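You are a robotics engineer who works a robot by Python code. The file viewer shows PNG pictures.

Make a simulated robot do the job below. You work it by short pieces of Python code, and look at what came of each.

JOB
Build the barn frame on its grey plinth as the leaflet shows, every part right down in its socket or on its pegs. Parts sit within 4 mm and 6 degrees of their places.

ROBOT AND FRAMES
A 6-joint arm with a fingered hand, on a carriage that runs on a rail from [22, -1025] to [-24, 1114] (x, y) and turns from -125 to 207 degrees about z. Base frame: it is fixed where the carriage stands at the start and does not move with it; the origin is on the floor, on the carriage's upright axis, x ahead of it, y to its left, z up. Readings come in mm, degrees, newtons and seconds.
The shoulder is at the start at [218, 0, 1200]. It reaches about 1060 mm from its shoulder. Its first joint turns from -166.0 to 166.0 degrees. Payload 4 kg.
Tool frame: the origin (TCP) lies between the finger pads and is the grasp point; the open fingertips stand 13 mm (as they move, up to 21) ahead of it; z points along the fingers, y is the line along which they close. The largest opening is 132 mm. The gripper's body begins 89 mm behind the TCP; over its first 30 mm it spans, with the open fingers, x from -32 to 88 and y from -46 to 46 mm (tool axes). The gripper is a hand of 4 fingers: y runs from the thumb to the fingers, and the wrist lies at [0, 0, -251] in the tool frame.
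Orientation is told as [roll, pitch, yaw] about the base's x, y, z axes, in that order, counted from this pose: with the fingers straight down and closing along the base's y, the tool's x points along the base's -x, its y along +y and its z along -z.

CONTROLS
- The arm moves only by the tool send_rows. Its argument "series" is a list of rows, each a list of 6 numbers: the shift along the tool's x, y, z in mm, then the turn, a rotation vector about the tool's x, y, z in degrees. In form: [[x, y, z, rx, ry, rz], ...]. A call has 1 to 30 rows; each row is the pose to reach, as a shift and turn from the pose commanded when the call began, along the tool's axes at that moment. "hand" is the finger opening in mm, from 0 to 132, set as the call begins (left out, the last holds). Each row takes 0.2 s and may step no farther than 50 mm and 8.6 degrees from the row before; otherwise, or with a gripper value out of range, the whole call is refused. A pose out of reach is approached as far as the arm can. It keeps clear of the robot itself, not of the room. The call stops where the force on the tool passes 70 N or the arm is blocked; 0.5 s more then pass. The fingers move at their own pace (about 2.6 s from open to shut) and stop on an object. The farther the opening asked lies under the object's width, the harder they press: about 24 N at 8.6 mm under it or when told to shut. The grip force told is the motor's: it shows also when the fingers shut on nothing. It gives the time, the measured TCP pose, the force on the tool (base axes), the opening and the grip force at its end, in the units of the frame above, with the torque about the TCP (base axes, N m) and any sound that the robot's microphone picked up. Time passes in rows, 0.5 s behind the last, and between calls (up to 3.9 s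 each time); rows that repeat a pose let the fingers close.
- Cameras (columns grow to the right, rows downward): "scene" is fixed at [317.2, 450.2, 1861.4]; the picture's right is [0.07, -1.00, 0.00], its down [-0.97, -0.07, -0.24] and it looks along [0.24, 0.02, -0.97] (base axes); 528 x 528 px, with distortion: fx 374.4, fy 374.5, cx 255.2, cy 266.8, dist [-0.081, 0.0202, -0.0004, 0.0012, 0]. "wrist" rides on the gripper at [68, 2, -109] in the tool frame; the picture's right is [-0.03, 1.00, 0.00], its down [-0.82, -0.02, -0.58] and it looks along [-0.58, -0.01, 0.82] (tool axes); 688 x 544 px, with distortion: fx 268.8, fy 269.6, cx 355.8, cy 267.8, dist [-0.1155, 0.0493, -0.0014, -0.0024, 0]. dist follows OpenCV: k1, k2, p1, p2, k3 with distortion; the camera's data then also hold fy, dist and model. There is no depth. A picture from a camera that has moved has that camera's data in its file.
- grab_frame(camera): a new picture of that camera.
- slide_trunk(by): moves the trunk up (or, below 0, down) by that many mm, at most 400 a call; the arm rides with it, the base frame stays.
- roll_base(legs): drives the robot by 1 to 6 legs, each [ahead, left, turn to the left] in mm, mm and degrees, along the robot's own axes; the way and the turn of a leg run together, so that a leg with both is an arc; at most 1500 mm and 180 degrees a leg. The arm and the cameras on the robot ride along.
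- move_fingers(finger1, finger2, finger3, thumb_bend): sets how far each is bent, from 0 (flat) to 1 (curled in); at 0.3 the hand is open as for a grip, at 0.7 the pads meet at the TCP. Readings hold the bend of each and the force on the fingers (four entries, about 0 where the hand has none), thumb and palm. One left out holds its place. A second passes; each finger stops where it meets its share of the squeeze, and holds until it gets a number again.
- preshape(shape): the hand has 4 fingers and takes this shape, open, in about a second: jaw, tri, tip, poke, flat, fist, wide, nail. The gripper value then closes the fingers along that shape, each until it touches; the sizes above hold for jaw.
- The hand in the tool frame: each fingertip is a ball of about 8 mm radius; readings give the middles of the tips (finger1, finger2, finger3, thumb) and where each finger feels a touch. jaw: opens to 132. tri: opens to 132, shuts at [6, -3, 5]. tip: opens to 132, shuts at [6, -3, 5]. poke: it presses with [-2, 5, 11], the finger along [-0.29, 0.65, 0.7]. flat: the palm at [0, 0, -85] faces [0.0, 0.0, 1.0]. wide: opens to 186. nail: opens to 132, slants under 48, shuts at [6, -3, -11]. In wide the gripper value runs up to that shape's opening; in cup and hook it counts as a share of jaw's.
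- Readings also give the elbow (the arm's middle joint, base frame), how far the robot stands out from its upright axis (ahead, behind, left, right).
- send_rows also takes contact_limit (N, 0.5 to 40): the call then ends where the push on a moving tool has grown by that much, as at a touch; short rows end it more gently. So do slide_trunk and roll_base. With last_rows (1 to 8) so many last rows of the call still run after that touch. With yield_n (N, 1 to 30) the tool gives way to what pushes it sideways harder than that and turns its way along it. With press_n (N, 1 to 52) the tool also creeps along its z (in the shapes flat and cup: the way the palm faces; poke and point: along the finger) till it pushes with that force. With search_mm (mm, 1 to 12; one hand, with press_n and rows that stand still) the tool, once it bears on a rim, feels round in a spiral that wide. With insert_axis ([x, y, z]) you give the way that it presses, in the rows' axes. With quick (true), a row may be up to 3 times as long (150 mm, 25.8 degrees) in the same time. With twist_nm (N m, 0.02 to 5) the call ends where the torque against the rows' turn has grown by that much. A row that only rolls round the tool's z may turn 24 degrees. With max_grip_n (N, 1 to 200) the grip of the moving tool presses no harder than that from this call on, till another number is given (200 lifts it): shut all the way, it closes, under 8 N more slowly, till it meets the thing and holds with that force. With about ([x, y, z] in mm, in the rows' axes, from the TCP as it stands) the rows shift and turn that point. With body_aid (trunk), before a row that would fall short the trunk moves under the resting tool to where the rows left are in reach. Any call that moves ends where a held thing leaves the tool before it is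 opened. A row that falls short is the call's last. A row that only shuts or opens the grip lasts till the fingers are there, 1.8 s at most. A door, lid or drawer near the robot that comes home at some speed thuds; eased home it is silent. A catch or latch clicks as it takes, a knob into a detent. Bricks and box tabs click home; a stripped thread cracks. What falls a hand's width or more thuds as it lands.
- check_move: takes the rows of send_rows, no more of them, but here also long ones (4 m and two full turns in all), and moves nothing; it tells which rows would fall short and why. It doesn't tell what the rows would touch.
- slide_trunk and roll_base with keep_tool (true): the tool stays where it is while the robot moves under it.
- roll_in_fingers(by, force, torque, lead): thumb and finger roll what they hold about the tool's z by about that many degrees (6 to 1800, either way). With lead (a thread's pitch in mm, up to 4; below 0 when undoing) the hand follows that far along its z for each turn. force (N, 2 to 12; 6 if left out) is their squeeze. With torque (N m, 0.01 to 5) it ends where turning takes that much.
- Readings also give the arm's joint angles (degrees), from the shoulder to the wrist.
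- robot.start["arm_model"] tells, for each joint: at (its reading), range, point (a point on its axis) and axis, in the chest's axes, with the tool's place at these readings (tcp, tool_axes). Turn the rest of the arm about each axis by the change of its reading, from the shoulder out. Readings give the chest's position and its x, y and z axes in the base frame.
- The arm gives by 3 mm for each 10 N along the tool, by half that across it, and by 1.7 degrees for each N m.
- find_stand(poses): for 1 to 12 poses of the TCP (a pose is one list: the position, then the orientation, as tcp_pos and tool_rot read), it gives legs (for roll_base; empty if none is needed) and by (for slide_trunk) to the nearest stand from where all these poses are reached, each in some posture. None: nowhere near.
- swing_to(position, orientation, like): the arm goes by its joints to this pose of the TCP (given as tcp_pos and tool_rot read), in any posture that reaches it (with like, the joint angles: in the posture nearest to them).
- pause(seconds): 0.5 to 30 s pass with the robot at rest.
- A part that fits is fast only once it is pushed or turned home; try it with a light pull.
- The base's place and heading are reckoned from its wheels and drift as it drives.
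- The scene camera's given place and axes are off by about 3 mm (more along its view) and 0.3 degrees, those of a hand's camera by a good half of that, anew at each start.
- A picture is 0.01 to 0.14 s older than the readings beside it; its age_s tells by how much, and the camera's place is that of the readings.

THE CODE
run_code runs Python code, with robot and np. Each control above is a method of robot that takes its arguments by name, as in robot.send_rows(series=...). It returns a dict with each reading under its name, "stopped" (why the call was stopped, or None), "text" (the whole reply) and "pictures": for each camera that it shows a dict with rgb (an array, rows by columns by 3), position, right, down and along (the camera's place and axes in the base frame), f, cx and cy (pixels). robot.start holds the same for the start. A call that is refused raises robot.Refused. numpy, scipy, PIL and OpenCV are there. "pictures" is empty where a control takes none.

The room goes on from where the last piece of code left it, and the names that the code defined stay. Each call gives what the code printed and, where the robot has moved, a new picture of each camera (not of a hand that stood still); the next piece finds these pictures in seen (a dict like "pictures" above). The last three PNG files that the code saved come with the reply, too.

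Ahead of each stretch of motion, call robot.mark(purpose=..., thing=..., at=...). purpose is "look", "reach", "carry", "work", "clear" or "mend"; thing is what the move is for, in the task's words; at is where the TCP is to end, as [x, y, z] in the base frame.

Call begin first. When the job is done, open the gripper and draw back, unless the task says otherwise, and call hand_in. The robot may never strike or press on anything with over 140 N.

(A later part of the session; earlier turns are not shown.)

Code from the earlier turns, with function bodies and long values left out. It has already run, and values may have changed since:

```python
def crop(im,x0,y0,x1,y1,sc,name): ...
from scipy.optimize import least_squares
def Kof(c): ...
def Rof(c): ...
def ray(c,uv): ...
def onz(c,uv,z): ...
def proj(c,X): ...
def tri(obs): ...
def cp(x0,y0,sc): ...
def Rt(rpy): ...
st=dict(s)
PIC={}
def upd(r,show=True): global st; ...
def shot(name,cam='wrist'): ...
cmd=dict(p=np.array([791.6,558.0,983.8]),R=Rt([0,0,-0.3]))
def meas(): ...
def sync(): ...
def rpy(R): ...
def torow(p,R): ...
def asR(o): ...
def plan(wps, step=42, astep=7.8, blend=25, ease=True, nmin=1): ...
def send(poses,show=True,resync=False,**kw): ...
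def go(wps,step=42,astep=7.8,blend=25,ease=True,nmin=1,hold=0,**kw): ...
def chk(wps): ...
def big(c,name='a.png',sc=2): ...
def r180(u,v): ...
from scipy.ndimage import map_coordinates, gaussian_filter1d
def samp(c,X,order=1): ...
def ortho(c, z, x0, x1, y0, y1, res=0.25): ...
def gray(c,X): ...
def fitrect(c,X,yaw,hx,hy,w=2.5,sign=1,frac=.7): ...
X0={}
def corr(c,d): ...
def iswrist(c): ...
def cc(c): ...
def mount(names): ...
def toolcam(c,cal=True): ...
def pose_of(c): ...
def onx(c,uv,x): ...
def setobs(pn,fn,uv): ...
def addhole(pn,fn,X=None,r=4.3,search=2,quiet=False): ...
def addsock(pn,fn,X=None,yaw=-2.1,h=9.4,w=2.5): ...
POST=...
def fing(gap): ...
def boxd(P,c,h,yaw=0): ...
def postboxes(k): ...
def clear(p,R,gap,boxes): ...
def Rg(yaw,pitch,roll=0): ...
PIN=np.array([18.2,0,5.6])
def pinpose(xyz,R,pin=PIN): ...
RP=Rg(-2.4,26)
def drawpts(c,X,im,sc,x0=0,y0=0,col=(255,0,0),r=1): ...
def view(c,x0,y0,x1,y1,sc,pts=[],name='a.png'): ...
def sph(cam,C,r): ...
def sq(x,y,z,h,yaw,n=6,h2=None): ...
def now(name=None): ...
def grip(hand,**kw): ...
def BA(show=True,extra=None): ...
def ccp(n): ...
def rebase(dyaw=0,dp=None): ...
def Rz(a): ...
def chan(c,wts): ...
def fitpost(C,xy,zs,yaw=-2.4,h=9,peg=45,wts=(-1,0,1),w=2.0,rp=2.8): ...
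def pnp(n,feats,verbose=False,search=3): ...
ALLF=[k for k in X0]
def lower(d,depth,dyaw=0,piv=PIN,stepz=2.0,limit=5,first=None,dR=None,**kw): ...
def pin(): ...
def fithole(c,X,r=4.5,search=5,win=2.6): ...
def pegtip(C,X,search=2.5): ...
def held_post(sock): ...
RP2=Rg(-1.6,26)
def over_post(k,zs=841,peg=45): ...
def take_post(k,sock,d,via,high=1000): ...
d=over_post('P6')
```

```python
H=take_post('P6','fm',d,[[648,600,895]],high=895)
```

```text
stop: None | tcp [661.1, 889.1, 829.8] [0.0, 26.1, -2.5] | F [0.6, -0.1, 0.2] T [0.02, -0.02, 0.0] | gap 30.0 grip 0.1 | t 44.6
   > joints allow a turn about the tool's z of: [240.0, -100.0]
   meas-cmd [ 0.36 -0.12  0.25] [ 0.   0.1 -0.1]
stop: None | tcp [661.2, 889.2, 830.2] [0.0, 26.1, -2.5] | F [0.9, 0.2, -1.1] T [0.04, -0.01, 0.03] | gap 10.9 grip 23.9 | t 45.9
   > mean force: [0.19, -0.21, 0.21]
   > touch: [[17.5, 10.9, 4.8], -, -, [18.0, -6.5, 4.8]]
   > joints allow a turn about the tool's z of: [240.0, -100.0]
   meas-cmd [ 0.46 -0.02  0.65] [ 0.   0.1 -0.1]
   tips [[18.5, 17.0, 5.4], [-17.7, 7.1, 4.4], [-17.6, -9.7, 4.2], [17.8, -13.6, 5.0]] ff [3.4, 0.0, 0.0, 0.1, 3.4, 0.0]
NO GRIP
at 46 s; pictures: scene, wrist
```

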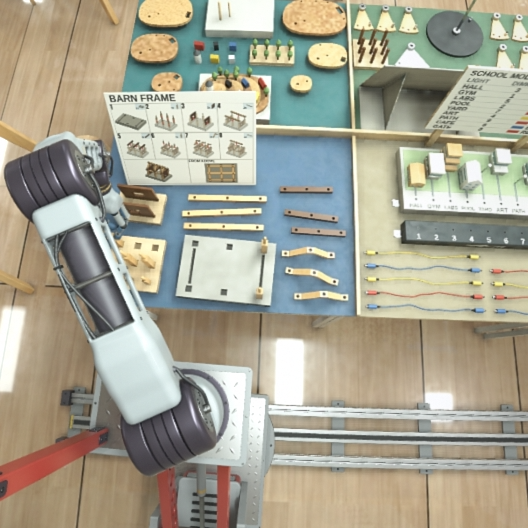

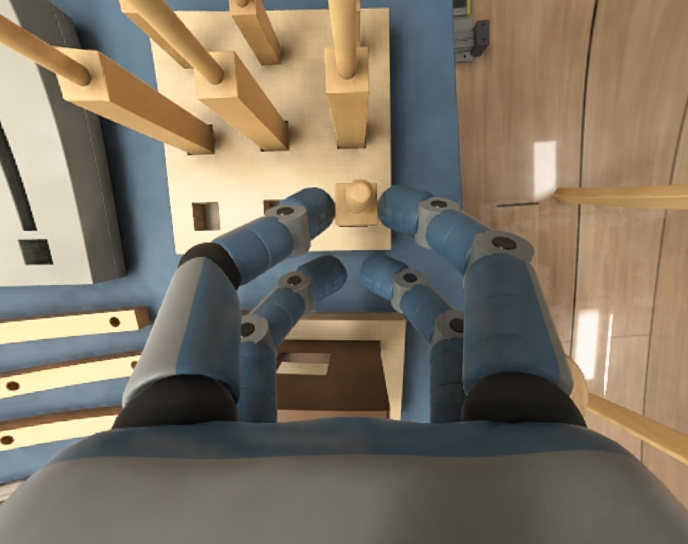

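```python
c=shot('g6'); crop(c['rgb'],245,100,465,305,3,'b.png')
def carry_post(sock,via,high=1000):
    tgt=np.r_[X0[sock][:2],868]
    robot.mark(purpose='carry',thing='post to its socket in the plinth',at=list(map(float,pinpose(tgt-[0,0,30],RP2))))
    a=pin(); ps=[(cmd['p']+[0,0,z],cmd['R']) for z in (3,9,17)]
    keep=dict(cmd); cmd['p']=ps[-1][0]
    ps+=plan([(pinpose([a[0],a[1],high],RP),RP)]+[(pinpose(x,RP2),RP2) for x in via]+[(pinpose(tgt+[0,0,25],RP2),RP2),(pinpose(tgt,RP2),RP2)],blend=25); cmd.update(keep)
    r=send(ps); print(r['finger forces']); return held_post(sock)
```

```text
at 46 s; pictures: b.png
```

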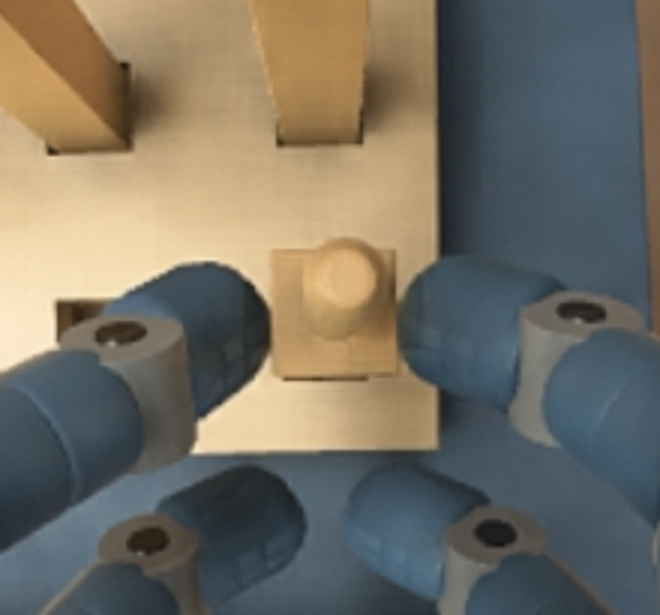

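```python
r=upd(robot.pause(seconds=0.5)); print(r['finger forces'],r['fingertips'],r['bend'])
c=shot('g6'); crop(c['rgb'],245,100,465,305,3,'b.png')
```

```text
stop: None | tcp [661.1, 889.1, 830.0] [0.0, 26.1, -2.5] | F [0.1, -0.4, 0.2] T [0.01, 0.01, 0.01] | gap 9.8 grip 20.8 | t 46.5
   > mean force: [0.06, -0.22, 0.34]
   > touch: [[18.6, 11.3, 3.8], -, -, [18.0, -7.1, 5.2]]
[20.2, 0.0, 0.1, 0.0, 20.3, 0.0] [[18.3, 16.2, 4.0], [-17.9, 4.4, 2.1], [-17.6, -5.6, 2.2], [18.0, -11.6, 5.4]] [0.66, 0.73, 0.72, 0.67]
at 46 s; pictures: scene, wrist, b.png
```

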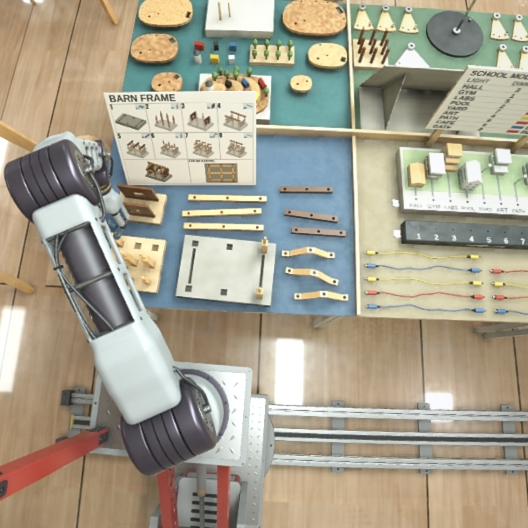

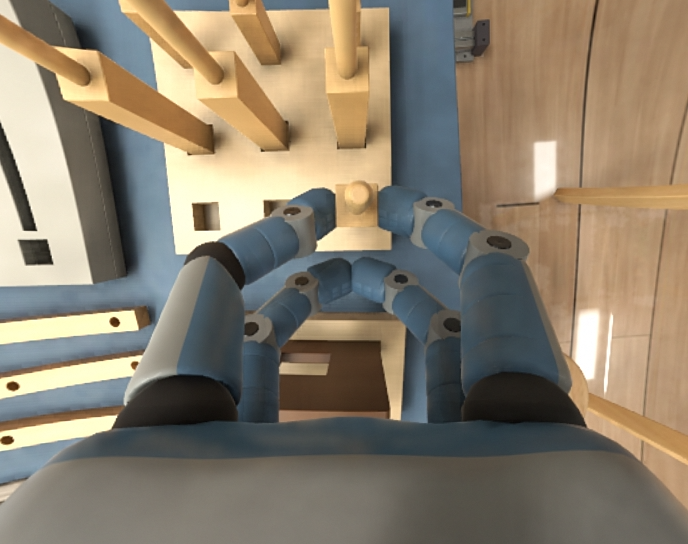

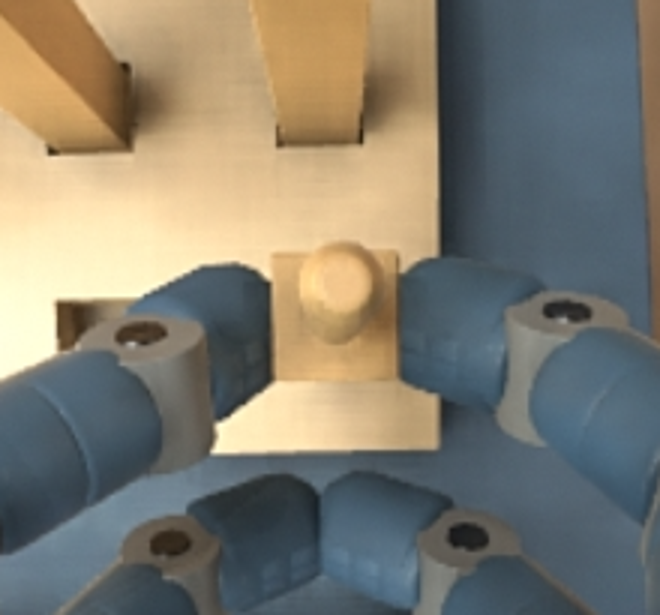

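```python
def held_post(sock,dy=0):
    c,p,R=now('h'+sock); C=pnp('h'+sock,ALLF)
    tp_=np.array(st['fingertips']); P_=PIN+[0,(tp_[0,1]+tp_[3,1])/2-1.0,0]
    pn=C['position']+Rof(C).T@(Rof(toolcam(c))@(P_-toolcam(c)['position']))
    m,ya,a,b=fitrect(chan(C,(-1,0,1)),pn+[-.3,0,8.5],-2.6,9.1,9.1,2.2,frac=.85); t,rr,e=pegtip(C,m+[0,0,45])
    foot=m+(m-t)*96/45; print('   top',m,np.round([ya,a,b],2),'tip',t,round(rr,2),round(e,2),'foot',foot,'need',X0[sock][:2]-foot[:2],'top need',X0[sock][:2]-m[:2])
    view(c,315,170,395,245,8,[(C,sq(*m,9.1,ya)),(C,[t]),(C,sq(*X0[sock],9.5,-2.1))])
    return m,t,foot,ya
H=carry_post('fm',[[648,600,895]],high=895)
```

```text
stop: None | tcp [668.4, 549.6, 866.2] [0.2, 26.0, -1.7] | F [0.0, -0.2, -0.3] T [0.02, -0.03, -0.03] | gap 10.5 grip 20.5 | t 49.8
   > touch: [[17.9, 11.1, 4.6], -, -, [17.4, -7.1, 5.2]]
   > joints allow a turn about the tool's z of: [260.0, -80.0]
   meas-cmd [0.81 1.09 1.15] [ 0.18 -0.01 -0.19]
[19.6, 0.1, 0.0, 0.0, 19.6, 0.1]
   cam-derived minus cmd [ 0.65 -0.04 -0.04] [ 0.04  0.   -0.18] pinch at [649.43 549.05 867.96]
   pnp ['L3m', 'L2m', 'L2r', 'T2m', 'T2r', 'T1l', 'T1m', 'R2l', 'R1l', 'R3m', 'nl', 'nm'] rms 0.1 max 0.19 [-0.13 -0.2   0.18  0.12  0.07 -0.  ]
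   top [647.65 550.84 876.26] [-2.14 18.22 18.14] tip [647.9  551.56 921.26] 2.51 0.05 foot [647.12 549.31 780.26] need [ 1.66 -0.28] top need [ 1.13 -1.81]
at 50 s; pictures: scene, wrist, a.png
```

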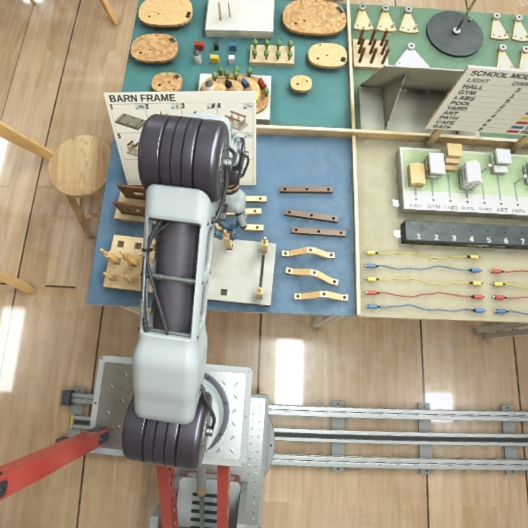

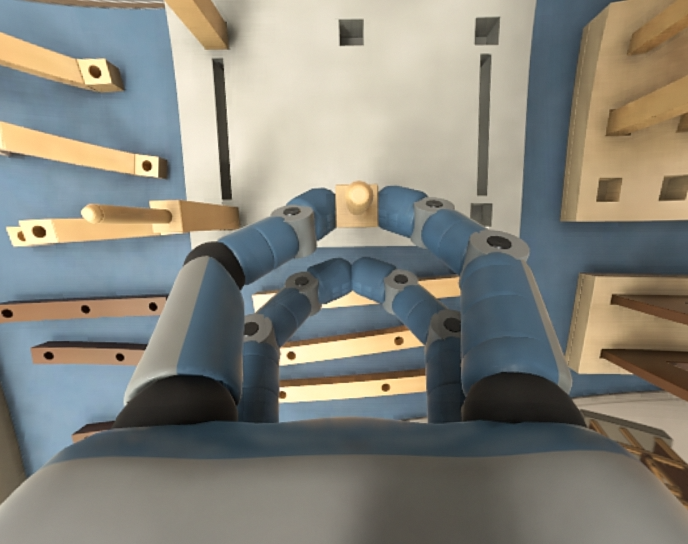

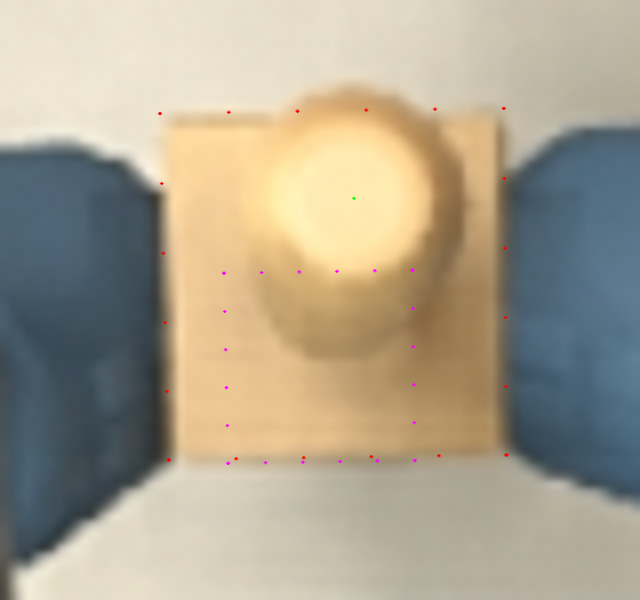

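```python
def seat_post(H,sock,L=96):
    m,t,foot,ya=H; tn=X0[sock][:2]-m[:2]; fn=X0[sock][:2]-foot[:2]; e=(fn-tn)*.8
    dR=[np.degrees(e[1]/L),-np.degrees(e[0]/L),0]; d=fn-e*(L-8)/L
    print('   shift',d,'turn',np.round(dR,2),round(-2.1-ya,2))
    return lower(d,36,float(np.clip(-2.1-ya,-1.5,1.5)),dR=dR,first=1.0)
r=seat_post(H,'fm')
```

```text
shift [ 1.27 -1.4 ] turn [ 0.73 -0.25  0.  ] 0.04
stop: stopped in row 19: the force on the tool changed by as much as was asked; the commanded pose now lies on the row's line, as far along as the tool got | tcp [669.6, 546.6, 834.8] [0.7, 25.5, -1.4] | F [0.1, -0.6, 1.6] T [0.01, 0.05, -0.03] | gap 10.6 grip 21.5 | t 54.0
   > touch: [[17.9, 11.0, 4.4], -, -, [18.2, -7.0, 5.0]]
   > joints allow a turn about the tool's z of: [260.0, -80.0]
   > stopped in row 19: the force on the tool changed by as much as was asked; the commanded pose now lies on the row's line, as far along as the tool got
   went down 30.5 pivot z 837.5
at 54 s; pictures: scene, wrist
```

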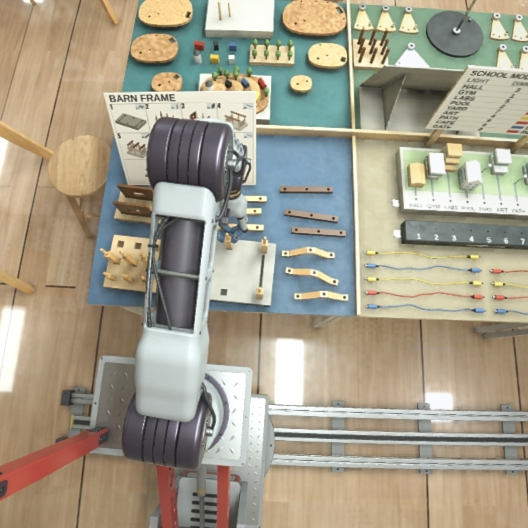

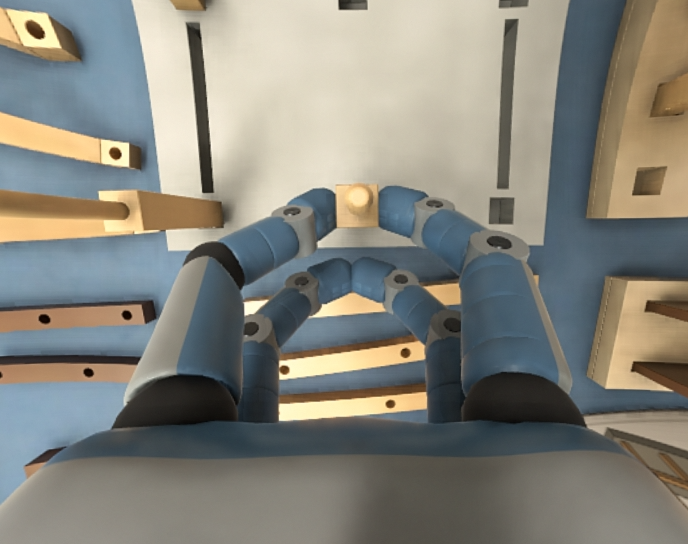

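```python
def over_post(k,zs=841,peg=45,op=30):
    a=pin(); t=np.r_[POST[k],zs+17]
    robot.mark(purpose='clear',thing='post in its socket',at=list(map(float,cmd['p']+[0,0,50])))
    grip(op,show=False)
    robot.mark(purpose='reach',thing='next post in the rack',at=list(map(float,pinpose(t-[0,0,25],RP))))
    r=go([(pinpose(a+[0,0,100],cmd['R']),None),(pinpose(np.r_[t[:2],938],RP),RP),(pinpose(t,RP),RP)],blend=30)
    c,p,R=now('o'+k); C=cc('o'+k); t,rr,e=pegtip(C,np.r_[POST[k],zs+peg],4); pn=p+R@PIN
    print('   peg',t,round(rr,2),round(e,2),'need',t[:2]-pn[:2])
    view(c,245,100,465,305,3,[(C,sq(t[0],t[1],zs,9,-2.5)),(C,[t]),(C,[np.r_[pn[:2],zs]])])
    return t[:2]-pn[:2]
def take_post(sock,d,via,high=895):
    t=pin()+np.r_[d,0]; t[2]=832.5
    r=go([(pinpose(t,cmd['R']),None)],step=8,contact_limit=8)
    if r['stopped']: return
    r=send([(cmd['p'],cmd['R'])]*3,hand=3); print(r['finger forces'])
    if min(r['finger forces'][0],r['finger forces'][4])<2.5: print('NO GRIP'); return
    return carry_post(sock,via,high)
POST.update({'P1':(580.5,781.6),'P2':(583,836),'P3':(585.5,891)})
d=over_post('P1',op=25)
```

```text
tips [[18.1, 21.9, 4.9], [-17.6, 20.3, 5.0], [-17.3, -20.5, 4.9], [18.1, -21.3, 4.8]] ff [0.1, 0.0, 0.1, 0.0, 0.0, 0.0]
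stop: None | tcp [602.3, 779.7, 856.0] [0.2, 26.0, -2.5] | F [0.2, 0.6, 0.6] T [-0.02, -0.03, -0.01] | gap 25.4 grip 0.0 | t 58.4
   > joints allow a turn about the tool's z of: [250.0, -90.0]
   meas-cmd [ 3.   -1.11  0.95] [ 0.18 -0.01 -0.19]
   cam-derived minus cmd [ 3.49 -1.31  1.55] [ 0.13  0.01 -0.2 ] pinch at [583.99 780.34 859.56]
   peg [580.77 781.19 886.  ] 2.48 0.04 need [-3.23  0.85]
at 58 s; pictures: scene, wrist, a.png
```

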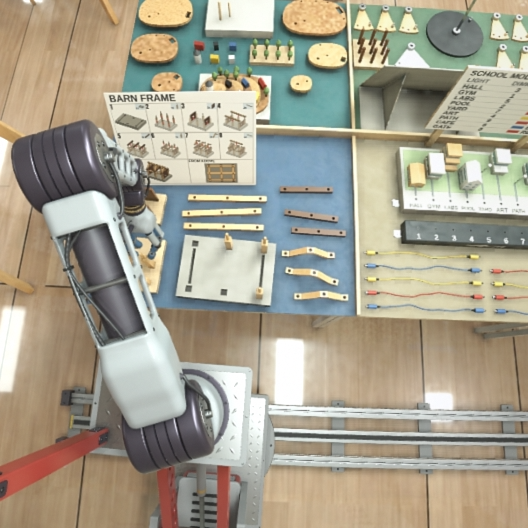

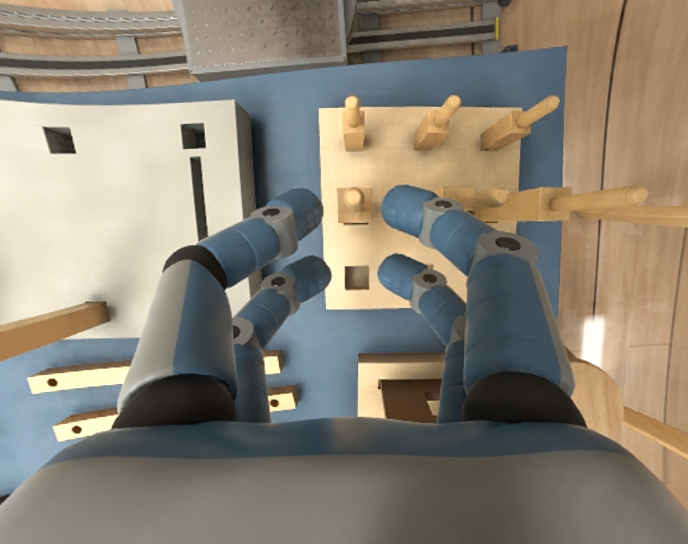

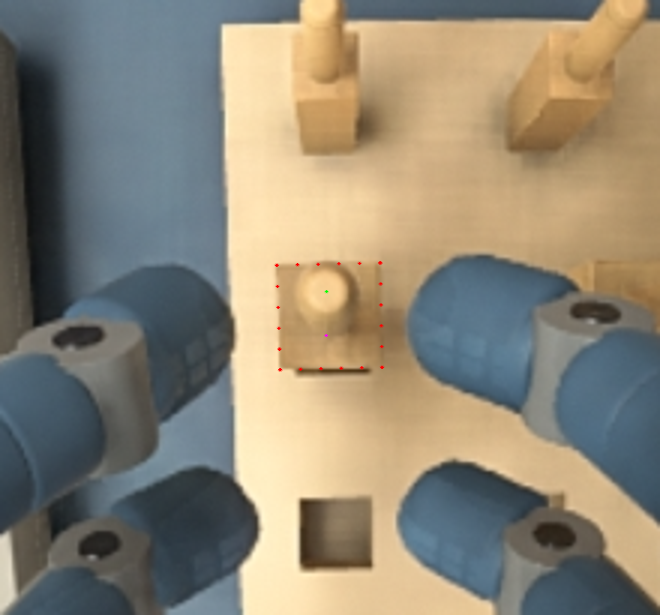

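```python
rebase(0,np.array([2.2,-0.8,1.0]))
H=take_post('nm',d+[0,0.3],[[560,700,897],[515,590,895]],high=897)
```

```text
stop: None | tcp [597.8, 781.1, 828.4] [0.2, 26.0, -2.5] | F [0.0, 0.2, -0.3] T [0.0, -0.02, -0.01] | gap 25.4 grip 0.1 | t 60.1
   > joints allow a turn about the tool's z of: [250.0, -90.0]
   meas-cmd [-0.47 -0.06 -1.15] [ 0.18 -0.01 -0.19]
stop: None | tcp [597.9, 781.1, 828.4] [0.2, 26.0, -2.5] | F [-0.5, 0.4, -0.3] T [0.01, -0.01, 0.01] | gap 10.3 grip 20.0 | t 61.6
   > mean force: [0.14, 0.16, -0.1]
   > touch: [[17.0, 9.8, 5.3], -, -, [17.8, -7.6, 4.9]]
   > joints allow a turn about the tool's z of: [250.0, -90.0]
   meas-cmd [-0.37 -0.06 -1.15] [ 0.18 -0.01 -0.19]
[20.5, 0.0, 0.1, 0.1, 20.5, 0.1]
stop: None | tcp [525.5, 554.3, 864.2] [0.0, 25.9, -1.8] | F [-0.2, -0.4, 0.0] T [0.0, 0.04, -0.01] | gap 10.3 grip 20.5 | t 64.5
   > touch: [[18.2, 10.6, 5.0], -, -, [17.9, -8.4, 4.3]]
   > joints allow a turn about the tool's z of: [260.0, -80.0]
   meas-cmd [-2.18  0.6  -0.85] [-0.  -0.1 -0.2]
[19.3, 0.0, 0.0, 0.0, 19.3, 0.0]
   cam-derived minus cmd [-2.23 -0.78 -1.9 ] [-0.05 -0.18 -0.04] pinch at [506.63 553.46 866.04]
   pnp ['R3r', 'R2r', 'R1l', 'R3m', 'R2m', 'nl'] rms 0.1 max 0.18 [ 1.28 -0.12 -0.15  0.03 -0.02  0.11]
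   top [508.27 554.82 874.66] [-1.36 18.26 18.35] tip [508.35 554.99 919.66] 2.56 0.04 foot [508.1  554.47 778.66] need [ 0.78 -0.24] top need [ 0.6 -0.6]
at 64 s; pictures: scene, wrist, a.png
```

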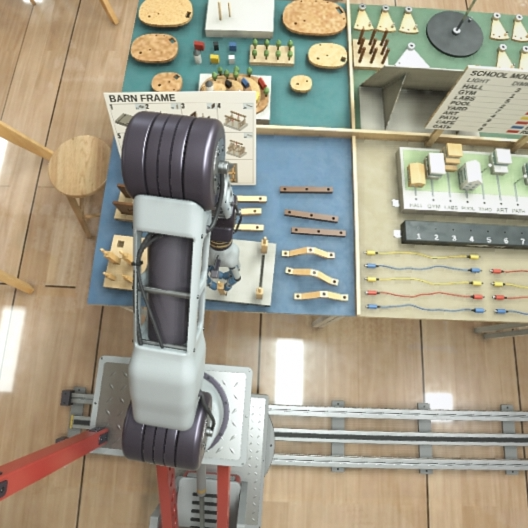

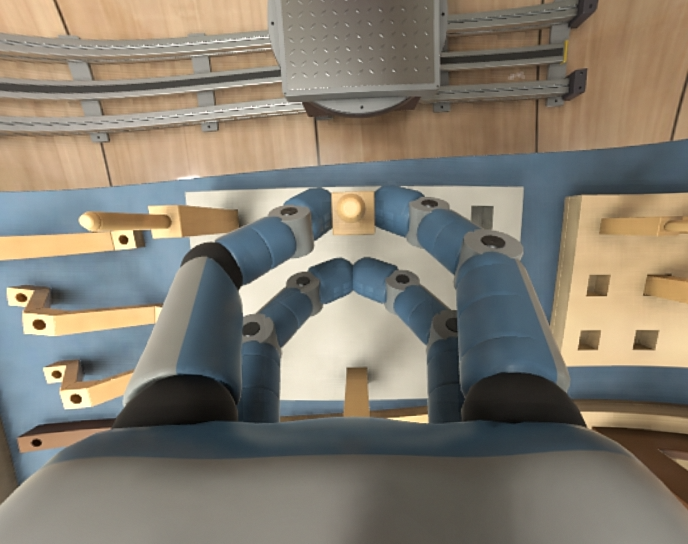

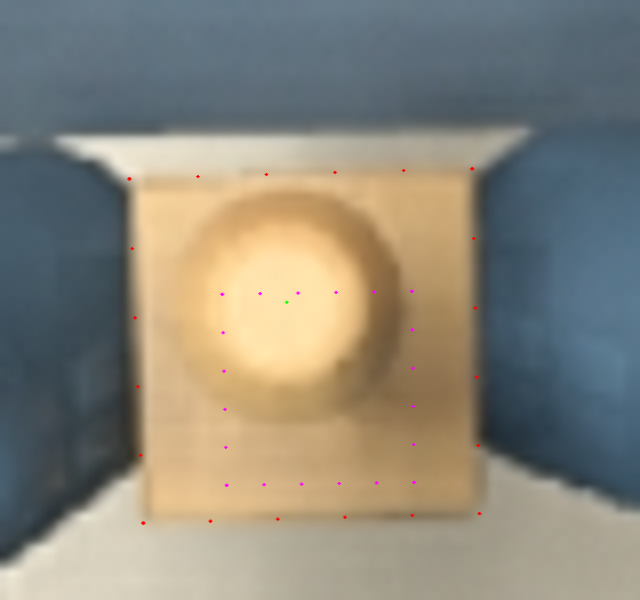

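```python
r=seat_post(H,'nm')
if r['stopped'] and pin()[2]<841:
    rebase(0,np.array([-1.0,0,0]))
    d=over_post('P2',op=25)
```

```text
shift [ 0.65 -0.51] turn [ 0.17 -0.08  0.  ] -0.74
stop: stopped in row 18: the force on the tool changed by as much as was asked; the commanded pose now lies on the row's line, as far along as the tool got | tcp [526.8, 553.2, 833.2] [-0.1, 25.7, -2.2] | F [-0.4, 0.0, 0.9] T [0.03, -0.03, -0.03] | gap 10.4 grip 20.0 | t 68.6
   > touch: [[18.2, 10.5, 5.5], -, -, [17.9, -8.5, 5.4]]
   > joints allow a turn about the tool's z of: [260.0, -80.0]
   > stopped in row 18: the force on the tool changed by as much as was asked; the commanded pose now lies on the row's line, as far along as the tool got
   went down 31.9 pivot z 836.1
   tips [[18.1, 21.4, 5.2], [-17.7, 19.6, 5.4], [-18.8, -19.9, 5.0], [17.8, -20.4, 4.4]] ff [0.1, 0.0, 0.0, 0.0, 0.0, 0.0]
stop: None | tcp [605.8, 836.2, 854.2] [0.0, 26.0, -2.5] | F [0.2, 0.1, -0.2] T [-0.01, 0.02, 0.0] | gap 25.6 grip 0.0 | t 73.3
   > joints allow a turn about the tool's z of: [240.0, -90.0]
   meas-cmd [ 4.    0.99 -0.85] [-0.  -0.  -0.1]
   cam-derived minus cmd [ 4.34 -0.22 -0.51] [-0.02 -0.11 -0.12] pinch at [587.34 835.82 857.45]
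   peg [585.01 835.79 886.  ] 2.57 0.15 need [-2.33 -0.03]
at 73 s; pictures: scene, wrist, a.png
```

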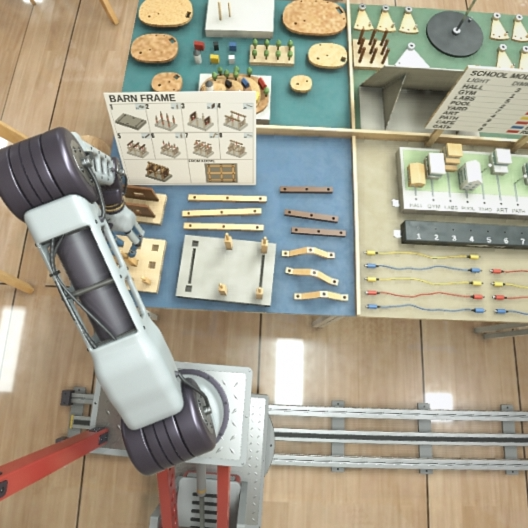

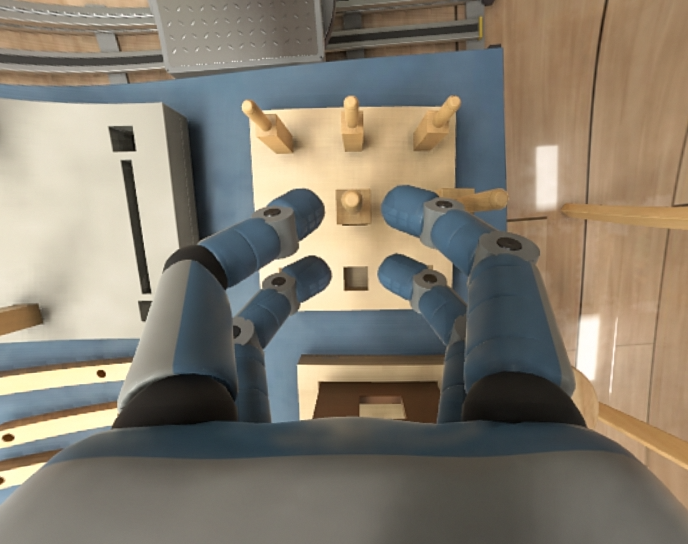

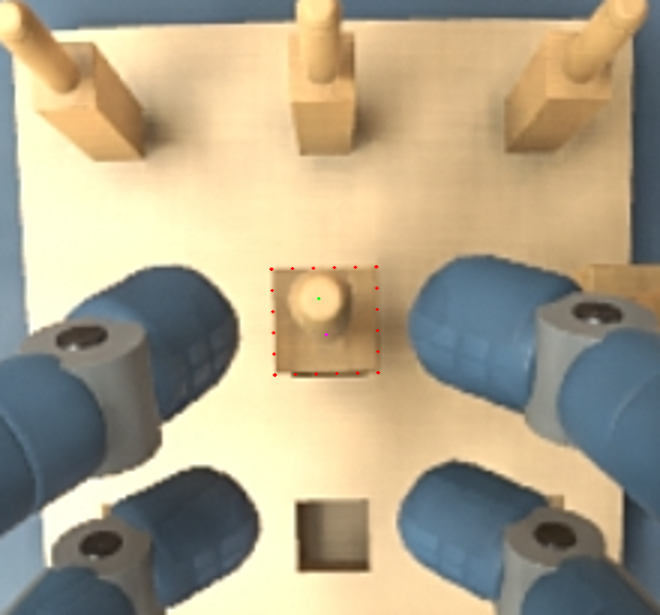

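```python
rebase(-0.25,np.array([2.6,0,-0.3]))
H=take_post('nl',d+[0,0.2],[[575,745,897],[520,675,895]],high=897)
```

```text
stop: None | tcp [601.1, 835.9, 829.2] [0.0, 26.0, -2.5] | F [-0.4, -0.3, 0.7] T [0.02, -0.02, 0.02] | gap 25.6 grip 0.0 | t 74.9
   > joints allow a turn about the tool's z of: [240.0, -90.0]
   meas-cmd [-0.97  0.52 -0.35] [-0.   -0.    0.15]
stop: None | tcp [600.8, 835.9, 829.5] [0.0, 26.0, -2.5] | F [0.4, 0.6, 0.3] T [0.01, 0.01, 0.06] | gap 12.1 grip 23.3 | t 76.3
   > mean force: [0.17, -0.3, 0.02]
   > touch: [[17.5, 9.2, 5.3], -, -, [18.1, -9.2, 4.4]]
   > joints allow a turn about the tool's z of: [240.0, -90.0]
   meas-cmd [-1.27  0.52 -0.05] [-0.   -0.    0.15]
[22.6, 0.1, 0.0, 0.0, 22.6, 0.0]
stop: None | tcp [530.0, 659.5, 865.0] [0.0, 26.1, -1.6] | F [0.1, -0.6, 0.2] T [-0.01, 0.02, 0.0] | gap 12.3 grip 24.7 | t 78.9
   > touch: [[17.8, 9.4, 4.6], -, -, [17.9, -9.0, 3.7]]
   > joints allow a turn about the tool's z of: [260.0, -80.0]
   meas-cmd [-1.55  0.86 -0.05] [ 0.   0.1 -0. ]
[22.5, 0.0, 0.0, 0.0, 22.5, 0.1]
   cam-derived minus cmd [-2.29  0.93  0.65] [ 0.07  0.04 -0.05] pinch at [510.45 660.11 868.66]
   pnp ['R3l', 'R2l', 'fl'] rms 0.06 max 0.08 [ 0.14 -0.45  0.38  0.04  0.   -0.04]
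   top [511.4  660.16 876.72] [-1.48 18.   18.04] tip [511.71 660.03 921.72] 2.53 0.05 foot [510.75 660.43 780.72] need [ 1.99 -1.27] top need [ 1.34 -0.99]
at 79 s; pictures: scene, wrist, a.png
```

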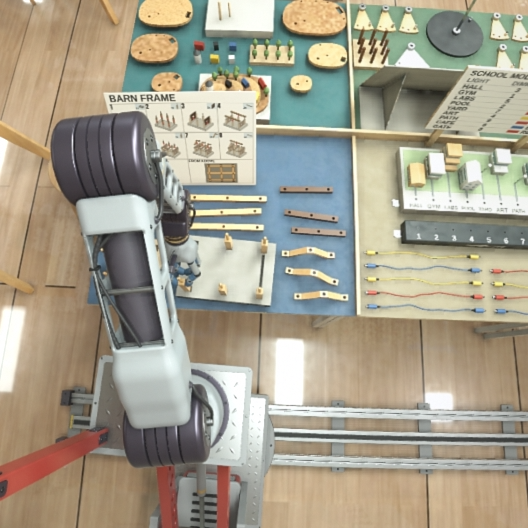

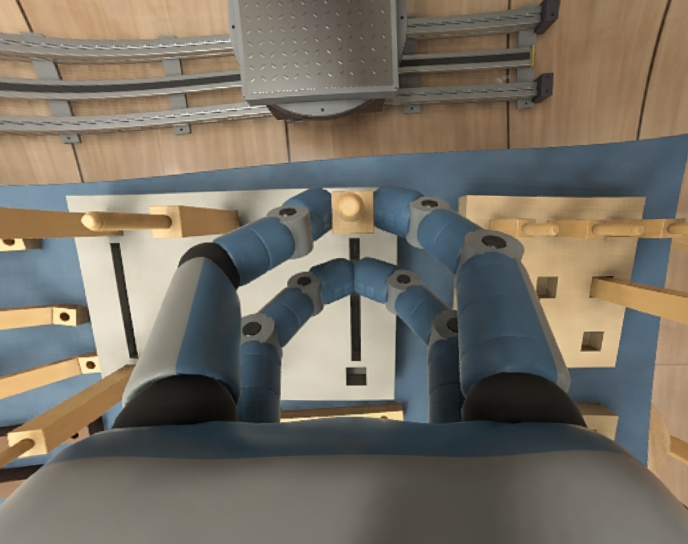

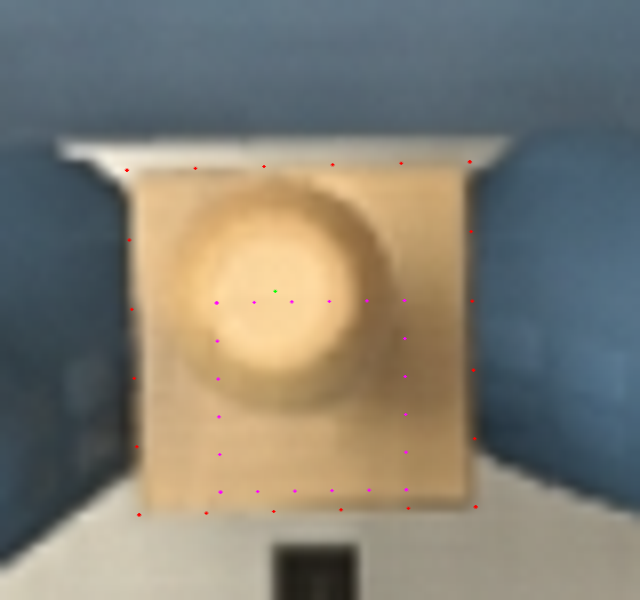

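```python
ZP=772.17
for n in ['hfm','c1','a2','b1','hnr','hnl']:
    C=ccp(n)
    for sname,(a,b) in {'l':('nl','fl'),'r':('nr','fr')}.items():
        m=(X0[a]+X0[b])/2; uv=proj(C,[m-[56,0,0],m+[56,0,0]])
        if (uv>5).all() and (uv[:,0]<680).all():
            Y,ya,L,Wd=fitrect(C,m,-2.12,55,4.5,2.5); print(n,sname,Y-m,np.round([ya,L,Wd],2))
```

```text
hfm l [-0.16 -0.16  0.  ] [ -2.13 108.7    8.79]
hfm r [-0.02 -0.01  0.  ] [ -2.15 108.69   8.63]
c1 l [ 0.04 -0.12  0.  ] [ -2.15 108.79   8.61]
c1 r [-2.11  0.05  0.  ] [ -2.21 104.85   8.68]
a2 l [0.09 0.09 0.  ] [ -1.91 108.93   8.58]
a2 r [-1.27  0.02  0.  ] [ -2.15 106.81   8.45]
b1 l [-0.01 -0.08  0.  ] [ -2.13 108.87   8.29]
hnr l [ 0.14 -0.08  0.  ] [ -2.14 108.89   8.65]
hnr r [-0.18 -0.33  0.  ] [ -1.56 108.66   8.06]
hnl l [-0.38 -0.52  0.  ] [ -0.42 109.39   7.02]
hnl r [-0.06  0.01  0.  ] [ -2.18 109.11   8.53]
at 79 s; pictures: none, as the robot has not moved
```

```python
r=seat_post(H,'nl')
if r['stopped'] and pin()[2]<841:
    rebase(0,np.array([-0.5,0,0]))
    d=over_post('P3',op=28)
```

```text
shift [ 1.51 -1.07] turn [-0.13 -0.31  0.  ] -0.62
stop: stopped in row 18: the force on the tool changed by as much as was asked; the commanded pose now lies on the row's line, as far along as the tool got | tcp [531.2, 658.1, 835.5] [0.1, 25.8, -2.0] | F [-0.4, 0.4, 1.7] T [0.04, 0.02, -0.02] | gap 12.4 grip 23.6 | t 83.0
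   > touch: [[17.7, 8.3, 5.4], -, -, [18.2, -8.5, 3.3]]
   > joints allow a turn about the tool's z of: [260.0, -80.0]
   > stopped in row 18: the force on the tool changed by as much as was asked; the commanded pose now lies on the row's line, as far along as the tool got
   went down 29.6 pivot z 838.3
   tips [[17.9, 22.3, 4.4], [-17.4, 21.0, 4.9], [-18.1, -20.4, 4.5], [18.3, -22.1, 5.0]] ff [0.0, 0.1, 0.0, 0.0, 0.1, 0.0]
stop: None | tcp [601.5, 889.6, 854.4] [-0.2, 26.0, -2.6] | F [-0.6, -0.4, -0.7] T [0.0, 0.0, -0.01] | gap 28.4 grip 0.0 | t 87.2
   > joints allow a turn about the tool's z of: [240.0, -100.0]
   meas-cmd [-2.8  -0.61 -0.65] [-0.18  0.01 -0.11]
   cam-derived minus cmd [-2.22 -1.39 -0.72] [-0.22 -0.03 -0.16] pinch at [583.28 889.67 857.27]
   peg [585.14 889.62 886.  ] 2.46 0.11 need [ 1.87 -0.05]
at 87 s; pictures: scene, wrist, a.png
```

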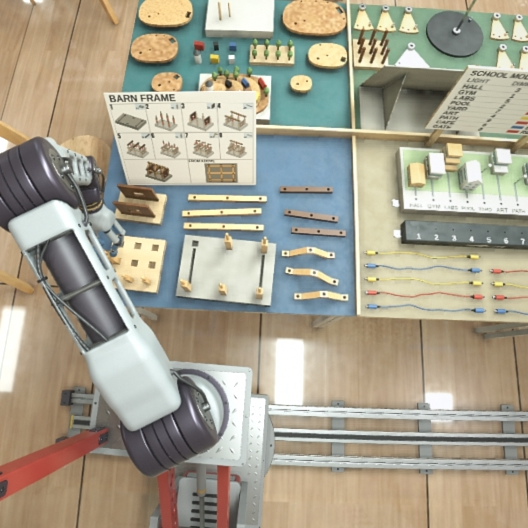

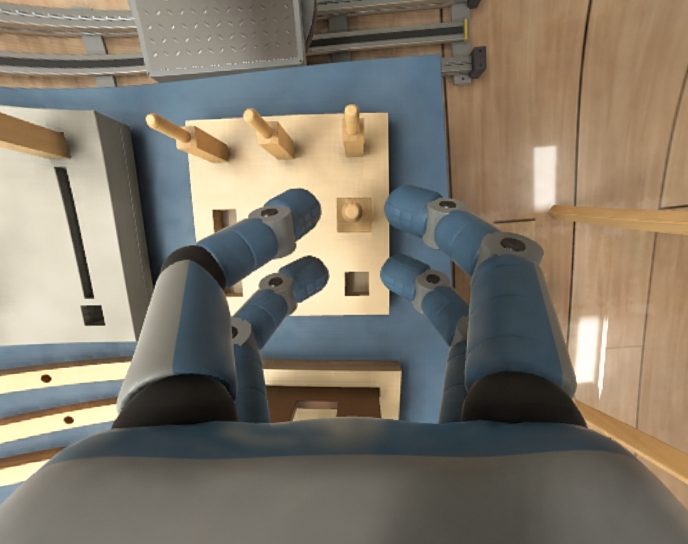

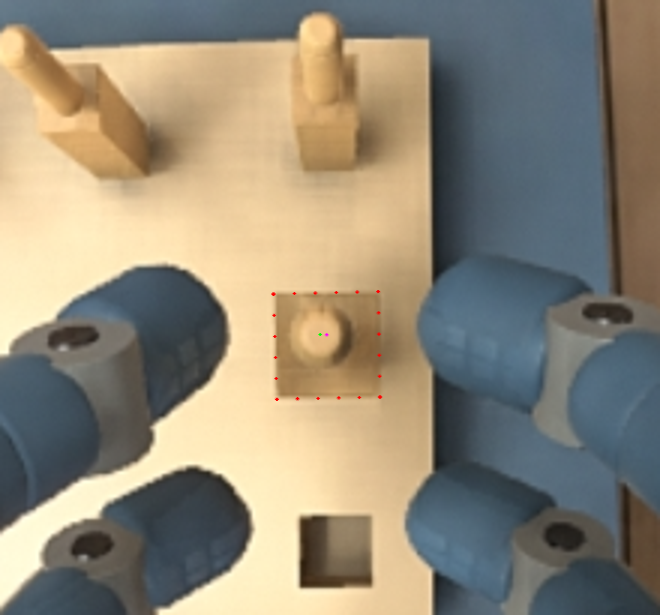

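```python
rebase(0,np.array([-2.0,-0.7,-0.4]))
H=take_post('fl',d+[0,0.2],[[645,690,895]],high=897)
```

```text
stop: None | tcp [603.5, 889.4, 831.3] [-0.2, 25.8, -2.6] | F [0.0, 0.5, -0.9] T [-0.02, 0.03, -0.01] | gap 28.4 grip 0.1 | t 88.7
   > joints allow a turn about the tool's z of: [240.0, -100.0]
   meas-cmd [-0.66 -0.26  1.75] [-0.19 -0.19 -0.11]
stop: None | tcp [603.5, 889.4, 830.9] [-0.2, 25.8, -2.6] | F [0.1, -0.4, 0.0] T [0.0, 0.03, 0.04] | gap 10.5 grip 21.2 | t 90.4
   > mean force: [-0.07, -0.26, 0.02]
   > touch: [[18.5, 11.9, 5.3], -, -, [17.7, -5.7, 5.0]]
   > joints allow a turn about the tool's z of: [240.0, -100.0]
   meas-cmd [-0.66 -0.26  1.35] [-0.19 -0.19 -0.11]
[20.9, 0.0, 0.0, 0.1, 20.8, 0.0]
stop: None | tcp [670.3, 652.5, 863.5] [0.3, 26.4, -1.6] | F [0.0, 0.0, 0.7] T [-0.03, 0.02, -0.01] | gap 10.1 grip 20.2 | t 93.3
   > touch: [[18.1, 10.8, 5.1], -, -, [17.6, -7.8, 4.4]]
   > joints allow a turn about the tool's z of: [250.0, -80.0]
   meas-cmd [-1.16 -0.95 -1.55] [ 0.28  0.39 -0.13]
[19.1, 0.1, 0.1, 0.0, 19.1, 0.1]
   cam-derived minus cmd [-1.73 -1.98 -0.41] [ 0.11  0.32 -0.07] pinch at [650.94 652.01 867.69]
   pnp ['L3l', 'L3m', 'L2l', 'L1m', 'T2l', 'T1l', 'R2l'] rms 0.1 max 0.23 [0.35 0.56 1.31 0.08 0.05 0.01]
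   top [652.65 654.44 874.99] [-1.55 18.04 18.13] tip [653.35 654.89 919.99] 2.54 0.07 foot [651.16 653.47 778.99] need [1.5  0.51] top need [ 0.01 -0.46]
at 93 s; pictures: scene, wrist, a.png
```

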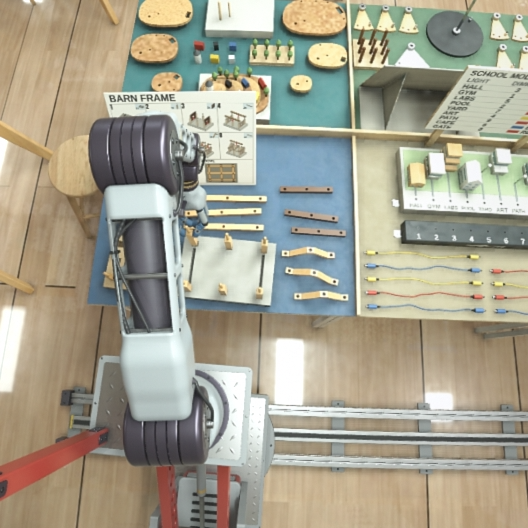

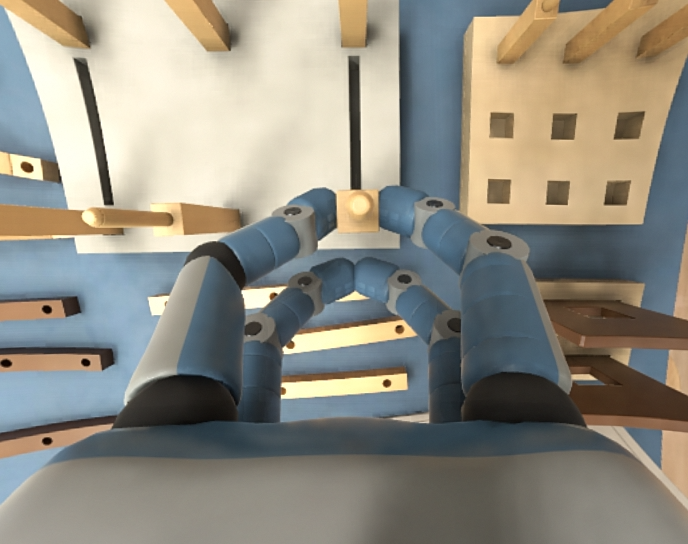

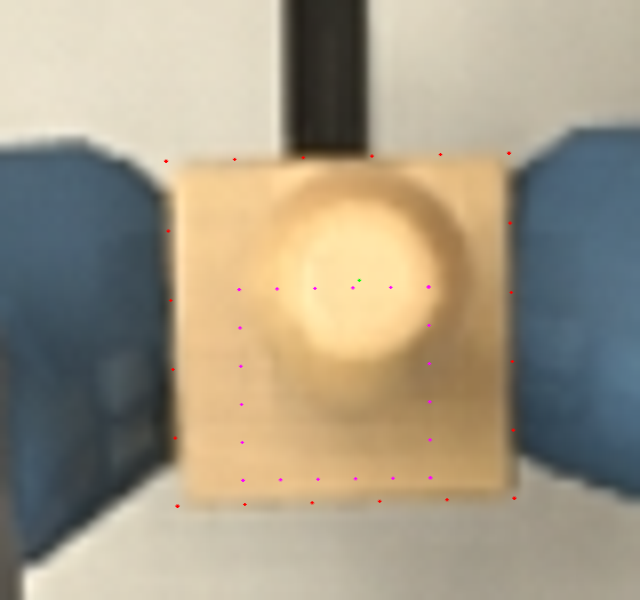

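```python
r=seat_post(H,'fl')
crop(PIC['b1']['rgb'],300,280,460,420,6,'a.png')
crop(PIC['a3']['rgb'],335,260,475,385,6,'b.png')
crop(PIC['a1']['rgb'],505,50,688,190,6,'c.png')
```

```text
shift [ 0.41 -0.2 ] turn [ 0.46 -0.71  0.  ] -0.55
stop: stopped in row 9: the force on the tool changed by as much as was asked; the commanded pose now lies on the row's line, as far along as the tool got | tcp [670.9, 653.6, 853.6] [0.2, 25.3, -2.0] | F [-0.2, 0.0, 0.0] T [-0.01, 0.01, 0.02] | gap 10.1 grip 19.7 | t 95.6
   > touch: [[17.7, 10.4, 4.3], -, -, [18.6, -6.5, 5.2]]
   > joints allow a turn about the tool's z of: [250.0, -80.0]
   > stopped in row 9: the force on the tool changed by as much as was asked; the commanded pose now lies on the row's line, as far along as the tool got
   went down 11.3 pivot z 856.5
at 96 s; pictures: scene, wrist, a.png, b.png, c.png
```

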